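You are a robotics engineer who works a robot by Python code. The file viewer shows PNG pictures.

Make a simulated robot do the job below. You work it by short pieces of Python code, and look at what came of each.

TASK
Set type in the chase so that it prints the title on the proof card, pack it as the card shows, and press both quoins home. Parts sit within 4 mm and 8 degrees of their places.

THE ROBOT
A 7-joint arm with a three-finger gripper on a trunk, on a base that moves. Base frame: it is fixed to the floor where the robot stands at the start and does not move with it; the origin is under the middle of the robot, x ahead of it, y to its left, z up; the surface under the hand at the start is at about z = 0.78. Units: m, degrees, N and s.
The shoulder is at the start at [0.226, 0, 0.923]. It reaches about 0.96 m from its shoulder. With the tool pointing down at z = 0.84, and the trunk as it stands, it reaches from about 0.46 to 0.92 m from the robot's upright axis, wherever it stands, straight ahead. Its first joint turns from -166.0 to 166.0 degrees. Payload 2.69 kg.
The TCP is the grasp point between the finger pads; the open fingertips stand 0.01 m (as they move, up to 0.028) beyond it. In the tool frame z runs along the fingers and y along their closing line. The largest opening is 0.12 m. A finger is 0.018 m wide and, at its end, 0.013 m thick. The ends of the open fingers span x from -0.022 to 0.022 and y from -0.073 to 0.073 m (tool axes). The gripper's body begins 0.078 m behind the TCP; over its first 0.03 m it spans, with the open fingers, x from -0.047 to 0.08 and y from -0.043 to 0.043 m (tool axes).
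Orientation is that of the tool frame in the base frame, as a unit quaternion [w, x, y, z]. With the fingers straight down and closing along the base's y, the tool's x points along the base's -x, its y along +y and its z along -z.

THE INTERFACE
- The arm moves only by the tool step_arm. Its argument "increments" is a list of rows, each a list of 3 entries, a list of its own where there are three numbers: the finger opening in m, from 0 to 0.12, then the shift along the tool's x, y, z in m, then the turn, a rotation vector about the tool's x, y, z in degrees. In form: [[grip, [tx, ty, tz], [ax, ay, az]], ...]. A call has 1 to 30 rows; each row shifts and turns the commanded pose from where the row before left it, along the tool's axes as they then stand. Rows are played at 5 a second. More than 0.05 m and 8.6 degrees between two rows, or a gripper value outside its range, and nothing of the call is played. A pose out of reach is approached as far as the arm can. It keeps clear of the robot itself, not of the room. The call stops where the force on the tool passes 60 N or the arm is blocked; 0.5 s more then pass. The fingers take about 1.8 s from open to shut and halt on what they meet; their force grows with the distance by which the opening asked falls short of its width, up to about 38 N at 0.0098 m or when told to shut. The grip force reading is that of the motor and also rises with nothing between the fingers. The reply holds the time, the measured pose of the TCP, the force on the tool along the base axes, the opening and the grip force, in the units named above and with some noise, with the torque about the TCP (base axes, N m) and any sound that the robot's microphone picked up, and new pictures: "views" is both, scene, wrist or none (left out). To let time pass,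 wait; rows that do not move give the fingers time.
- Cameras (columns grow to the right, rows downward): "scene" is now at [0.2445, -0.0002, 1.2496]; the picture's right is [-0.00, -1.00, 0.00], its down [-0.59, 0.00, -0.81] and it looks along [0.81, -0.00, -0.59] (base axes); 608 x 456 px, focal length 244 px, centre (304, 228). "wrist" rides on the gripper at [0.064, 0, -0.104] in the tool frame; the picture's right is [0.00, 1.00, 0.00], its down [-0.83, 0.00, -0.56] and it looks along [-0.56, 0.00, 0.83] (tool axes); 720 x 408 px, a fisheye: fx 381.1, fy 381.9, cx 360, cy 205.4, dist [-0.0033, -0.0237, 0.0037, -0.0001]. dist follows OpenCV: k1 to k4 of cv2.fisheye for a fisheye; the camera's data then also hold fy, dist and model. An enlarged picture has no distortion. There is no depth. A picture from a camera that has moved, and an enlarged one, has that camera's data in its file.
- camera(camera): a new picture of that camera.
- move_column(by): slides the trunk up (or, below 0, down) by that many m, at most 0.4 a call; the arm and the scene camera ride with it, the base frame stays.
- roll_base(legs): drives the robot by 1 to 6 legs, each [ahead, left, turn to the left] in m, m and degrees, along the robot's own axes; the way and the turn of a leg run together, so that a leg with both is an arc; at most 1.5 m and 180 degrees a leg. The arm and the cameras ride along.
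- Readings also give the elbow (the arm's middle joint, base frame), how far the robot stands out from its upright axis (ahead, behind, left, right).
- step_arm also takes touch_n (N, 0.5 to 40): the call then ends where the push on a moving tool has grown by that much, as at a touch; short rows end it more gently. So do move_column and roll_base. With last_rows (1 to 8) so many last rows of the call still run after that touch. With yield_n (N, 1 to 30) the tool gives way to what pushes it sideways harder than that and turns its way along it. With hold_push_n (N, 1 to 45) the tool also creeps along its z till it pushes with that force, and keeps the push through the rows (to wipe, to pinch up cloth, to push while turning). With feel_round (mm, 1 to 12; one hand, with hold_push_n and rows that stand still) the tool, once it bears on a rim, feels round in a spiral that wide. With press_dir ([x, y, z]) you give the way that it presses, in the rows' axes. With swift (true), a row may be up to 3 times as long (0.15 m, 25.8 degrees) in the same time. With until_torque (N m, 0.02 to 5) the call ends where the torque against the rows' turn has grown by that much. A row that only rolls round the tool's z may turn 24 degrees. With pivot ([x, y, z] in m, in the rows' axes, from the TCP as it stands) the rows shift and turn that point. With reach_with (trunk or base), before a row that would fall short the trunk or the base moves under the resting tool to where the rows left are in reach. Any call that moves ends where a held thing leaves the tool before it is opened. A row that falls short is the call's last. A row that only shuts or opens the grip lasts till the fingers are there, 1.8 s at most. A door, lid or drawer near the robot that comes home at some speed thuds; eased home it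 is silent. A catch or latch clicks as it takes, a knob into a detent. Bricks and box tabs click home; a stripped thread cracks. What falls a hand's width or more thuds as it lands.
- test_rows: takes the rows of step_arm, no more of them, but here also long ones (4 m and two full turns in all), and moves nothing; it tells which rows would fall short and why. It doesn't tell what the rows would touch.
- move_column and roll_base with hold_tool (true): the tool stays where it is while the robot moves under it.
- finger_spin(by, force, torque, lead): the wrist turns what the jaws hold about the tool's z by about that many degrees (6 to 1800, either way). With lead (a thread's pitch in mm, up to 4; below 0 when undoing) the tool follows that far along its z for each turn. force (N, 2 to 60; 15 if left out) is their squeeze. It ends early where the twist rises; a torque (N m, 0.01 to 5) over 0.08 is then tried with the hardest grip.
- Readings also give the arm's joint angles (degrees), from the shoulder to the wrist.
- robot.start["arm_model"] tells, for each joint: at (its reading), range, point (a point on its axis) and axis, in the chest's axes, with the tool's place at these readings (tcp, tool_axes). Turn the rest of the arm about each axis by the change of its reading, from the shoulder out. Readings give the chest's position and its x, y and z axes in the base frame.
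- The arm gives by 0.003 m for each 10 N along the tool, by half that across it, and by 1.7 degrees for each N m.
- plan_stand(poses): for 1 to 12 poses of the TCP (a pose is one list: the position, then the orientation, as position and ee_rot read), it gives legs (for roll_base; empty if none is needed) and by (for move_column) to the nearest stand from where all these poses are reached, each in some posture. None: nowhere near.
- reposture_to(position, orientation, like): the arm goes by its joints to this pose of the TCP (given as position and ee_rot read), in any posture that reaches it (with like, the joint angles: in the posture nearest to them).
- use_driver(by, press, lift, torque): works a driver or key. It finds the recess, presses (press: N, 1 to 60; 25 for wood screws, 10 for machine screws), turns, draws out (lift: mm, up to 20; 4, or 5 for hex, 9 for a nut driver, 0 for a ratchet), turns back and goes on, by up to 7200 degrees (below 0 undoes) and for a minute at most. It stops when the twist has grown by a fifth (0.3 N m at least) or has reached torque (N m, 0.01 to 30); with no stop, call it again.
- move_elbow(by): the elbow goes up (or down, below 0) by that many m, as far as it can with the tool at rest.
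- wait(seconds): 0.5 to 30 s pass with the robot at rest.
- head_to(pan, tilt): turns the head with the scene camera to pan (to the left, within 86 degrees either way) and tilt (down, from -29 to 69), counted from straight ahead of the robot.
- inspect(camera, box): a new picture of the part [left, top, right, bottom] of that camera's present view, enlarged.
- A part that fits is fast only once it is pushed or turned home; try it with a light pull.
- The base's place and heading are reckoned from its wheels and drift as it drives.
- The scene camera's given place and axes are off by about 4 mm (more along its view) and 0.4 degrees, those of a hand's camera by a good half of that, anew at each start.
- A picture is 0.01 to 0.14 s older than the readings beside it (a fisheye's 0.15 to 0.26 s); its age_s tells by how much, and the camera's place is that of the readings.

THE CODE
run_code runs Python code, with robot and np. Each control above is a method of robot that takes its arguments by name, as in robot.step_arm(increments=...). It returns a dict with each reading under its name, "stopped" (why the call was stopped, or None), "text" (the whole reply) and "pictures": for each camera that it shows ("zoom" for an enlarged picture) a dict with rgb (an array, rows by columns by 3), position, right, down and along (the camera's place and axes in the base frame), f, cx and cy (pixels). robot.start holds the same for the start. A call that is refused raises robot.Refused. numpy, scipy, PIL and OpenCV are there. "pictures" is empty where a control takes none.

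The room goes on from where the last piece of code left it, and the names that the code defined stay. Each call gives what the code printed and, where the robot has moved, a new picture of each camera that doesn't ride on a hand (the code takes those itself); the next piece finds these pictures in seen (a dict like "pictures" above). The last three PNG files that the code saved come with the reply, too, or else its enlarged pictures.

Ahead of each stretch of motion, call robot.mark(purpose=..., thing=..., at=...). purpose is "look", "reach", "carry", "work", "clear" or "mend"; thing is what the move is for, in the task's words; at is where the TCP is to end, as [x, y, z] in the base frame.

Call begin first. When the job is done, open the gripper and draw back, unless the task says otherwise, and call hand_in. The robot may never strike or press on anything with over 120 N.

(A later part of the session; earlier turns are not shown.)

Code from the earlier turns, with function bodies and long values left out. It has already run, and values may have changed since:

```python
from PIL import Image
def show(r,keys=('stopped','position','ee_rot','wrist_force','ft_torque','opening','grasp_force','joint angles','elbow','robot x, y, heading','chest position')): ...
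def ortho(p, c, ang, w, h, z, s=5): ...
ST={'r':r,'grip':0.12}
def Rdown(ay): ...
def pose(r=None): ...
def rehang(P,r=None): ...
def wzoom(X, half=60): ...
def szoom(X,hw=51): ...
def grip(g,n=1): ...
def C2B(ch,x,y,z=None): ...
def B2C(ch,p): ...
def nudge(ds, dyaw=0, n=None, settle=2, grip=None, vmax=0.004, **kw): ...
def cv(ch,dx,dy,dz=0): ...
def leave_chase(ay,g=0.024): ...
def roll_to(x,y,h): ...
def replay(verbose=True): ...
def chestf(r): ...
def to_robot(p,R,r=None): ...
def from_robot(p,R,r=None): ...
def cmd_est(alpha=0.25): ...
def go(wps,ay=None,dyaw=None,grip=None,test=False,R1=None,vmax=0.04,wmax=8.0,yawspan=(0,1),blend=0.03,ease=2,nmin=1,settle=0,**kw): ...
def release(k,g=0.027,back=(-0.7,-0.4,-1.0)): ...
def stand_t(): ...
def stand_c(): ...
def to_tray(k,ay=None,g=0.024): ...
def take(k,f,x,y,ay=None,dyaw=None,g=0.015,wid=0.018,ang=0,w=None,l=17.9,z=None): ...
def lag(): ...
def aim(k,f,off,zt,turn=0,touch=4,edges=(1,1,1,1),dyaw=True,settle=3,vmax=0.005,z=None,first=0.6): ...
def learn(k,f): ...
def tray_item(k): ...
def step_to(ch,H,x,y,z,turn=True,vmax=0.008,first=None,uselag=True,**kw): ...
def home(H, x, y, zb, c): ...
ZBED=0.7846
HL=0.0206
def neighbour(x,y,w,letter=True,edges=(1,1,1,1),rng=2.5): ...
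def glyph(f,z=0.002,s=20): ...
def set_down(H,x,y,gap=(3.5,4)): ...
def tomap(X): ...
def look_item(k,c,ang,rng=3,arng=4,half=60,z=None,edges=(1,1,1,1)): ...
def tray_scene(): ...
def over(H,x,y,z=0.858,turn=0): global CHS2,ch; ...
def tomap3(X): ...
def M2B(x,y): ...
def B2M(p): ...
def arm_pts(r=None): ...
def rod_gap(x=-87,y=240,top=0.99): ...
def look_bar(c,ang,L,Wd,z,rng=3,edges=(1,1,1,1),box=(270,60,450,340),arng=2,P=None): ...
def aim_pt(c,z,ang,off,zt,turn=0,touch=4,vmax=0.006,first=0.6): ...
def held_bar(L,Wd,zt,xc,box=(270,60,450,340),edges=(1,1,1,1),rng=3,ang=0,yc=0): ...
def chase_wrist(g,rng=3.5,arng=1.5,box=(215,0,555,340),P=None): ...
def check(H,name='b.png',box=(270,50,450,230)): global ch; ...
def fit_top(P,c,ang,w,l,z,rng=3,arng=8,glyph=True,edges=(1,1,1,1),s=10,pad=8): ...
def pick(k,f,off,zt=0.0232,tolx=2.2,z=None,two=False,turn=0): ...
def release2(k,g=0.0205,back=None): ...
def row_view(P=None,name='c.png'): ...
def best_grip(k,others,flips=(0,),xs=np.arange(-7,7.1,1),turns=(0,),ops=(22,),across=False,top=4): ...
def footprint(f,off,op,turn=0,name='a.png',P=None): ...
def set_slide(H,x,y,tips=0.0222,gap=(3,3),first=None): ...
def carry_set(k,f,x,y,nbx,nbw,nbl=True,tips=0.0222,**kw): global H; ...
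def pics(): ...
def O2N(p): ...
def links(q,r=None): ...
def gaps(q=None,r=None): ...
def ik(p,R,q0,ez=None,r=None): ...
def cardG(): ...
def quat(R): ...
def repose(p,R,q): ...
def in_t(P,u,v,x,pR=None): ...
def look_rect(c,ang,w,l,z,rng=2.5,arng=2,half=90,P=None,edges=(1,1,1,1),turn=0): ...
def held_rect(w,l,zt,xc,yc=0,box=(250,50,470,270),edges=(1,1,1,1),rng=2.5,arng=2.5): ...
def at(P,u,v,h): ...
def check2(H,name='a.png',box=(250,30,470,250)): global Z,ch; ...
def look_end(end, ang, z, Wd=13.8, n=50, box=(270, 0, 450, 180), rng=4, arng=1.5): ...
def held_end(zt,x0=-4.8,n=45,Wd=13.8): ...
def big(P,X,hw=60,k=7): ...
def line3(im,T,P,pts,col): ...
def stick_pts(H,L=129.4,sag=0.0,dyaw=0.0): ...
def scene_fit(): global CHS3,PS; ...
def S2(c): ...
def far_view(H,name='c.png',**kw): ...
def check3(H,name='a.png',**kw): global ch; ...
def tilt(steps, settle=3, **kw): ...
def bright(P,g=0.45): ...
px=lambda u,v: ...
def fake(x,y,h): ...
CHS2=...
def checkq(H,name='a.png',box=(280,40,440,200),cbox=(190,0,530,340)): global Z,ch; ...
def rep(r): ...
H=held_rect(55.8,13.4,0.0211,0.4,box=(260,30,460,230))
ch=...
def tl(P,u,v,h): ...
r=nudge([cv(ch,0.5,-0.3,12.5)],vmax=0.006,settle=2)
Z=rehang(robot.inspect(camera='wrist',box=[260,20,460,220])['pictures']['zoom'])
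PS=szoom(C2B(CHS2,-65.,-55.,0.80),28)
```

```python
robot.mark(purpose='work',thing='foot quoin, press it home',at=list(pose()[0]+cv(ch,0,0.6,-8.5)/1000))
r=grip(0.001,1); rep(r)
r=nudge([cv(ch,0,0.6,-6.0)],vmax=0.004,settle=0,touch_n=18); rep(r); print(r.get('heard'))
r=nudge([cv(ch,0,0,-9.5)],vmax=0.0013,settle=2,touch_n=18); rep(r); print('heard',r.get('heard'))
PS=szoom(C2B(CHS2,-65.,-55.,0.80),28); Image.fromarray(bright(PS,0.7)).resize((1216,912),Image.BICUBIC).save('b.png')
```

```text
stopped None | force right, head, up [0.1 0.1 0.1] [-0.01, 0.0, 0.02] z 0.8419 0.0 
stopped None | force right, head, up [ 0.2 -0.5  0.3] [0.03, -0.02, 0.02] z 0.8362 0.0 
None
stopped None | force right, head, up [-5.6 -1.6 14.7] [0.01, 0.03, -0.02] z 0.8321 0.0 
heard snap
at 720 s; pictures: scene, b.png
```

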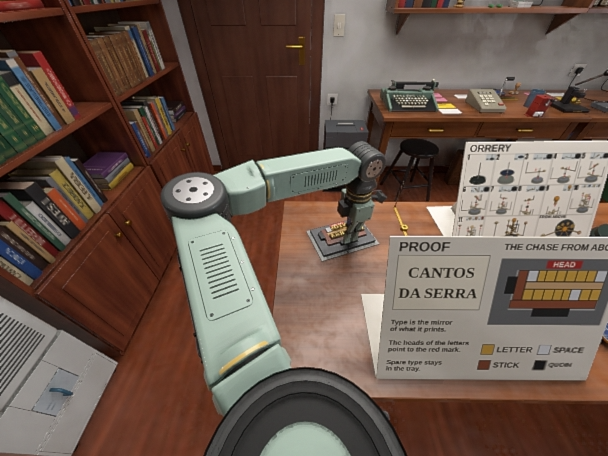

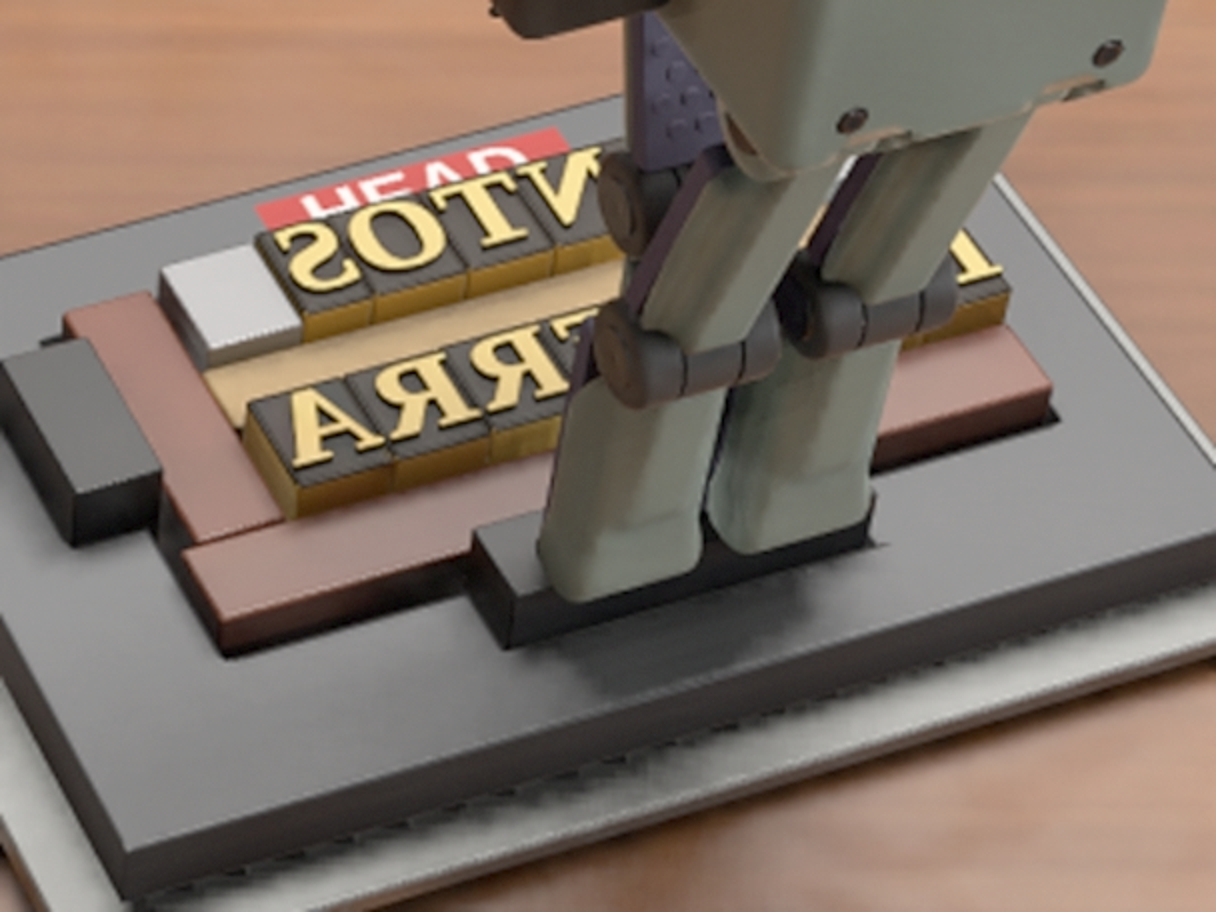

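```python
p=pose()[0]; e=np.array([0.915,-0.175,0.985])
q,_=ik(e,Rdown(187),np.array(ST['r']['joint angles']),1.13); print(q.round(0),gaps(q))
robot.mark(purpose='clear',thing='locked chase',at=list(e))
r=go([p+[0,0,0.08],e],blend=0.05,grip=lambda x:0.11 if x[2]>p[2]+0.03 else 0.001,settle=3); show(r,('stopped','position','opening','wrist_force')); print(r.get('heard'))
PS=szoom(C2B(CHS2,-70.,-37.,0.80),45); Image.fromarray(np.asarray(PS['rgb']).astype(np.uint8)[60:400,40:570]).resize((1325,850),Image.BICUBIC).save('a.png')
Z=wzoom(C2B(ch,np.array(-70.),np.array(-35.),0.80),125); ch=chase_wrist(ch,rng=3,arng=1,P=Z)
im=ortho(Z,C2B(ch,-70.,-36.),ch['ang'],180,116,ZBED+ch['dz']+0.0206,7); Image.fromarray(im).save('b.png')
Zc=robot.inspect(camera='scene',box=[385,225,608,385])['pictures']['zoom']; Image.fromarray(np.asarray(Zc['rgb']).astype(np.uint8)).resize((1216,872),Image.BICUBIC).save('c.png')
```

```text
[-23. 104.  78.  81.  77. 103.   8.] [0.205, 0.253]
stopped: None | position: [0.9171, -0.1739, 0.9871] | opening: 0.1098 | wrist_force: [0.9, -0.2, 1.0]
None
chase [ 0.9806 -0.1719] 6.74 moved [-0.65  0.27 -0.06] dz 2.0 score 3.89 80
at 722 s; pictures: scene, a.png, b.png, c.png
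```

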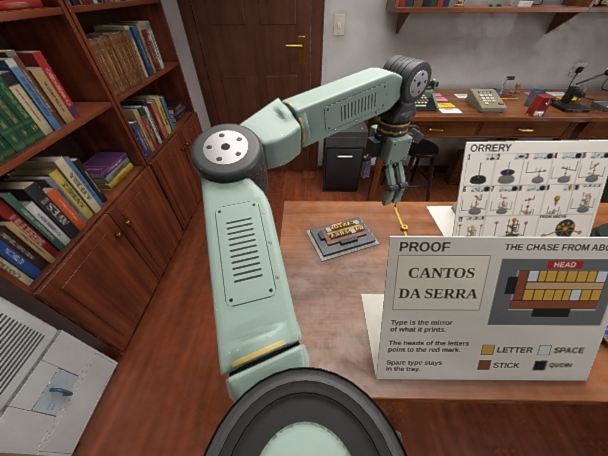

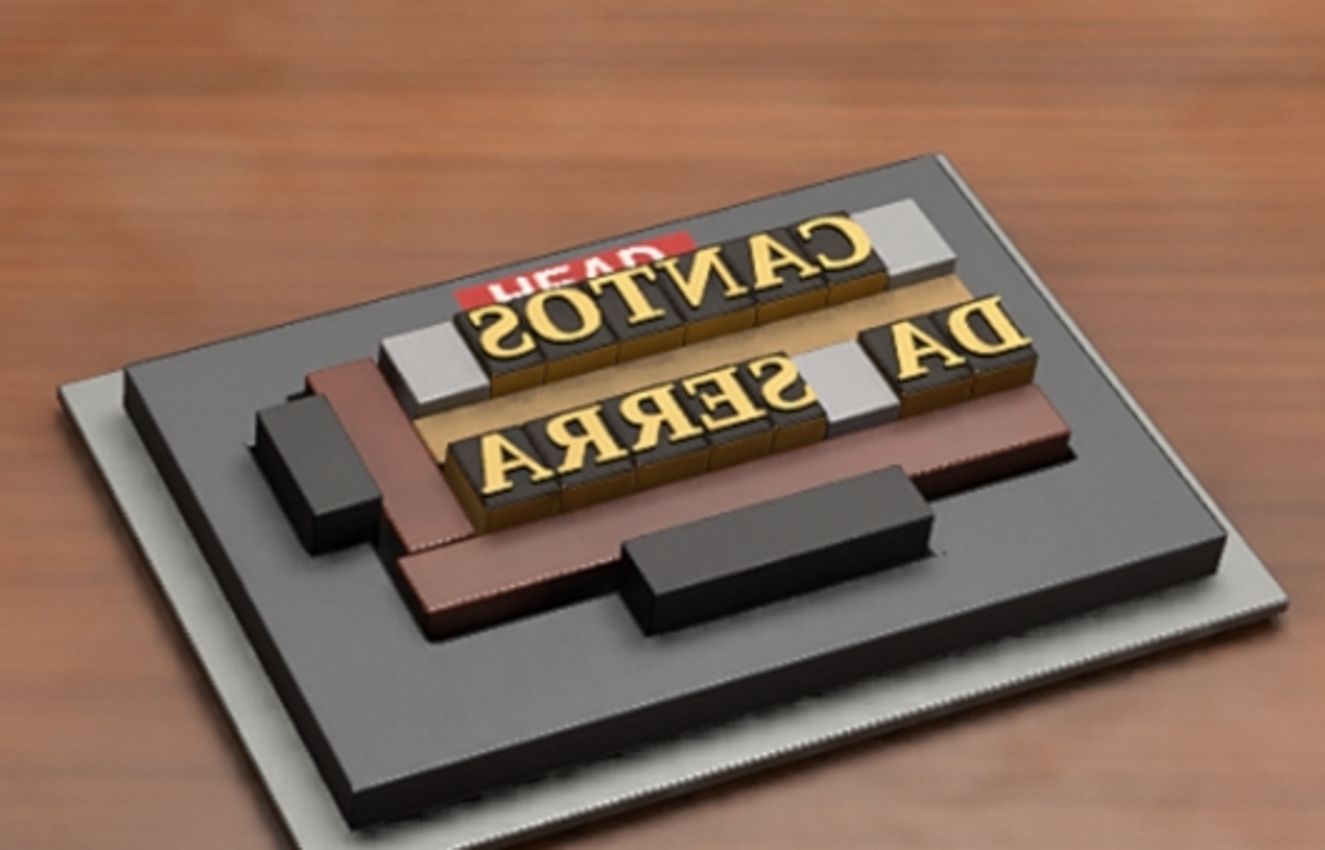

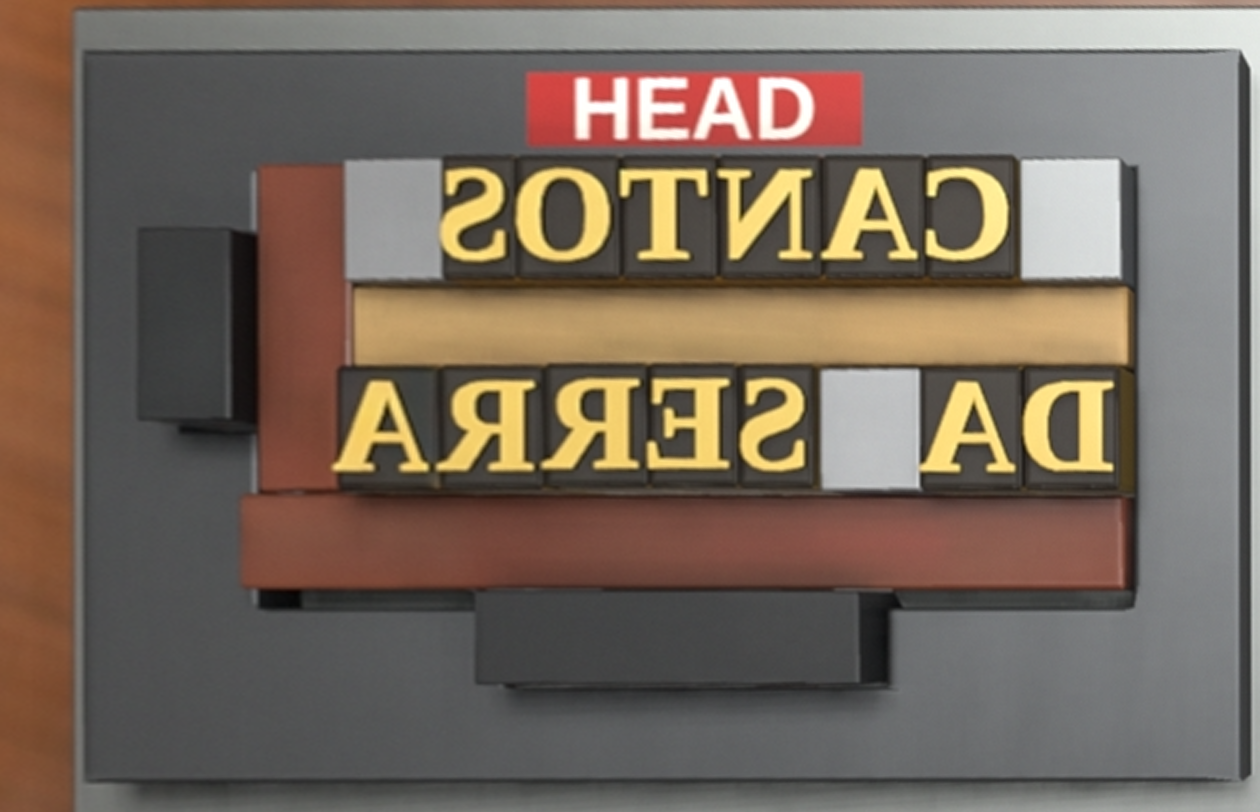

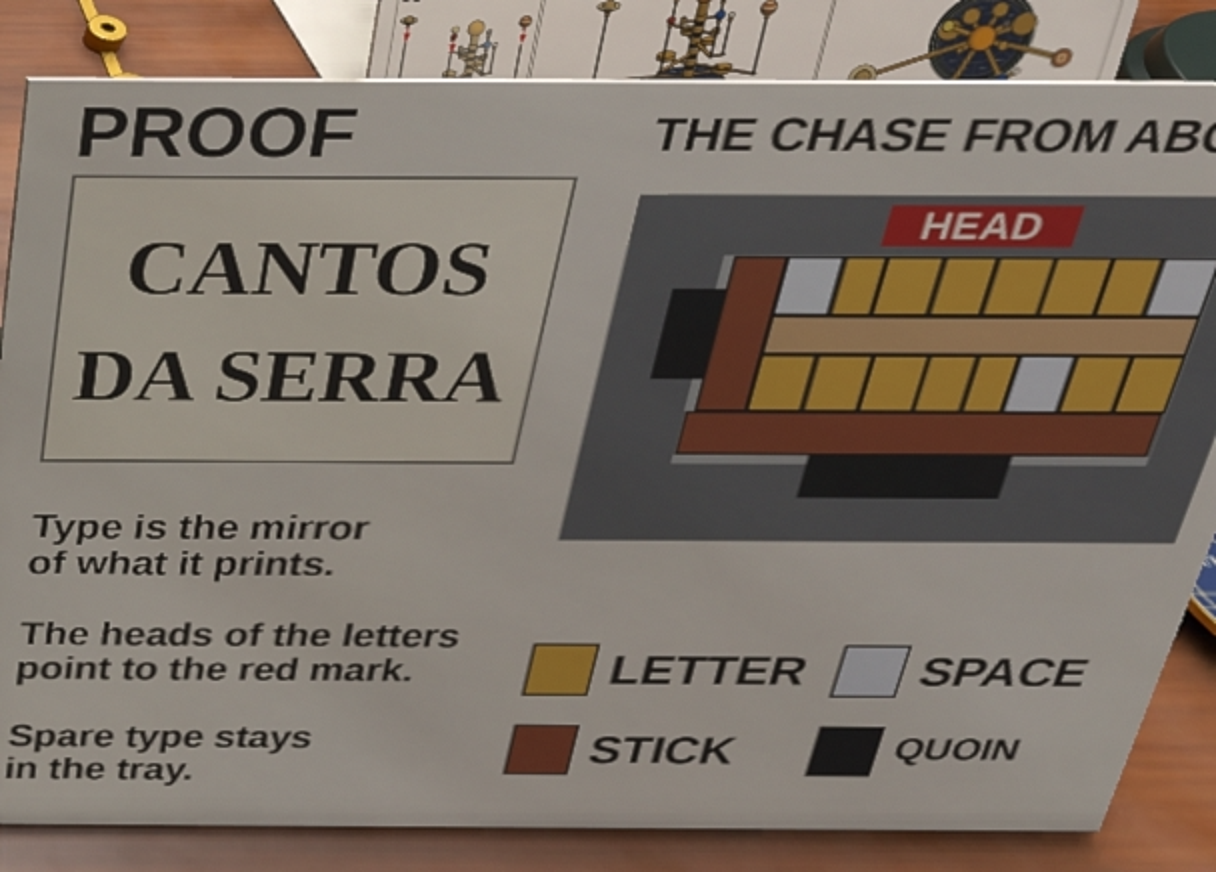

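```python
Z=wzoom(C2B(ch,np.array(-57.),np.array(-25.),0.805),75); zz=ZBED+ch['dz']+HL
Image.fromarray(ortho(Z,C2B(ch,-57.,-24.),ch['ang'],126,56,zz+0.002,11)[:,::-1]).save('a.png')
for k,x,y,w in (('C',-21.5,-9,13),('A',-35.5,-9,15),('N',-50.5,-9,15),('T',-65,-9,14),('O',-79.5,-9,15),('S',-92.5,-9,11),('D',-7,-39,14),('A',-21.5,-39,15),('S',-49.5,-39,11),('E',-61.5,-39,13),('R',-75.5,-39,15),('R',-90.5,-39,15),('A',-105.5,-39,15)):
    f=fit_top(Z,C2B(ch,float(x),float(y)),ch['ang'],w-0.1,17.9,zz,rng=2.1,arng=1.5,glyph=True,pad=8); print(k,(B2C(ch,f['c'])-[x,y]).round(1),round(f['ang']-ch['ang'],1))
```

```text
C [1.2 0.1] 0.0
A [0.2 0.1] 0.0
N [0.4 0. ] 0.0
T [2. 0.] 0.0
O [0.6 0. ] 0.7
S [1. 0.] 0.6
D [-0.1 -0.1] 0.0
A [ 0.3 -0.1] 0.0
S [1.3 0.1] 0.0
E [-2.   0.3] 0.0
R [0.6 0.3] 0.0
R [0.7 0. ] 0.5
A [ 1.1 -0.1] 0.0
at 722 s; pictures: a.png
```

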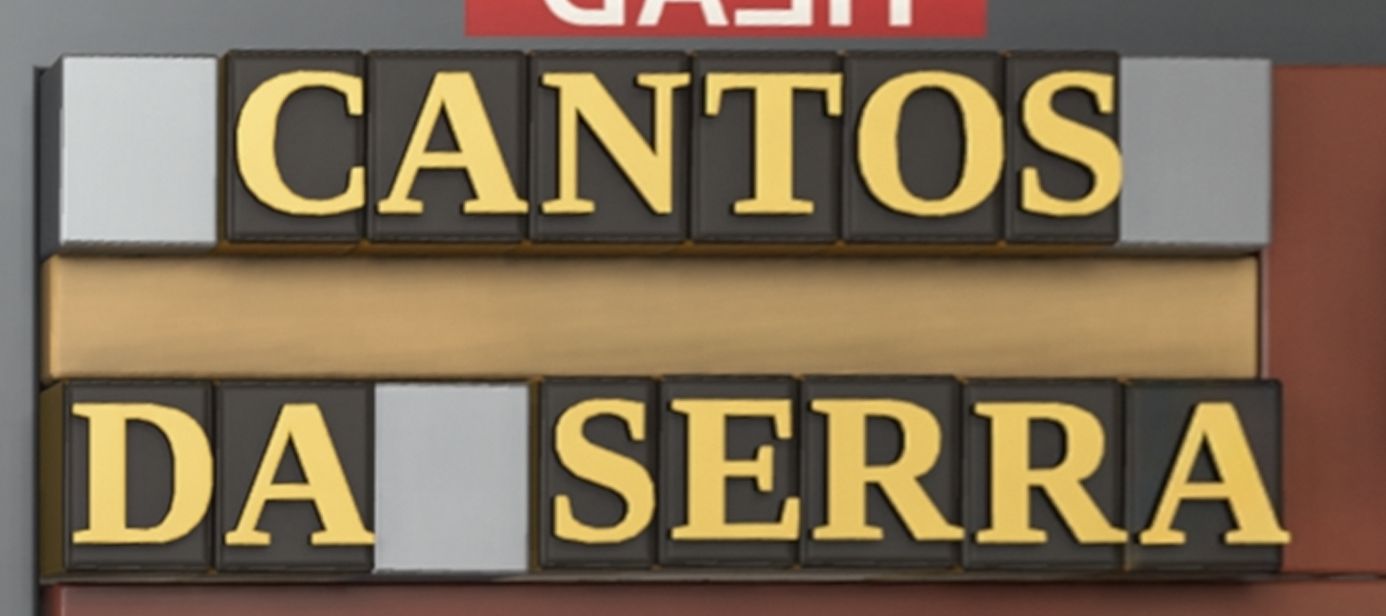

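Request:
hand_in()

```text
Handed in.
```

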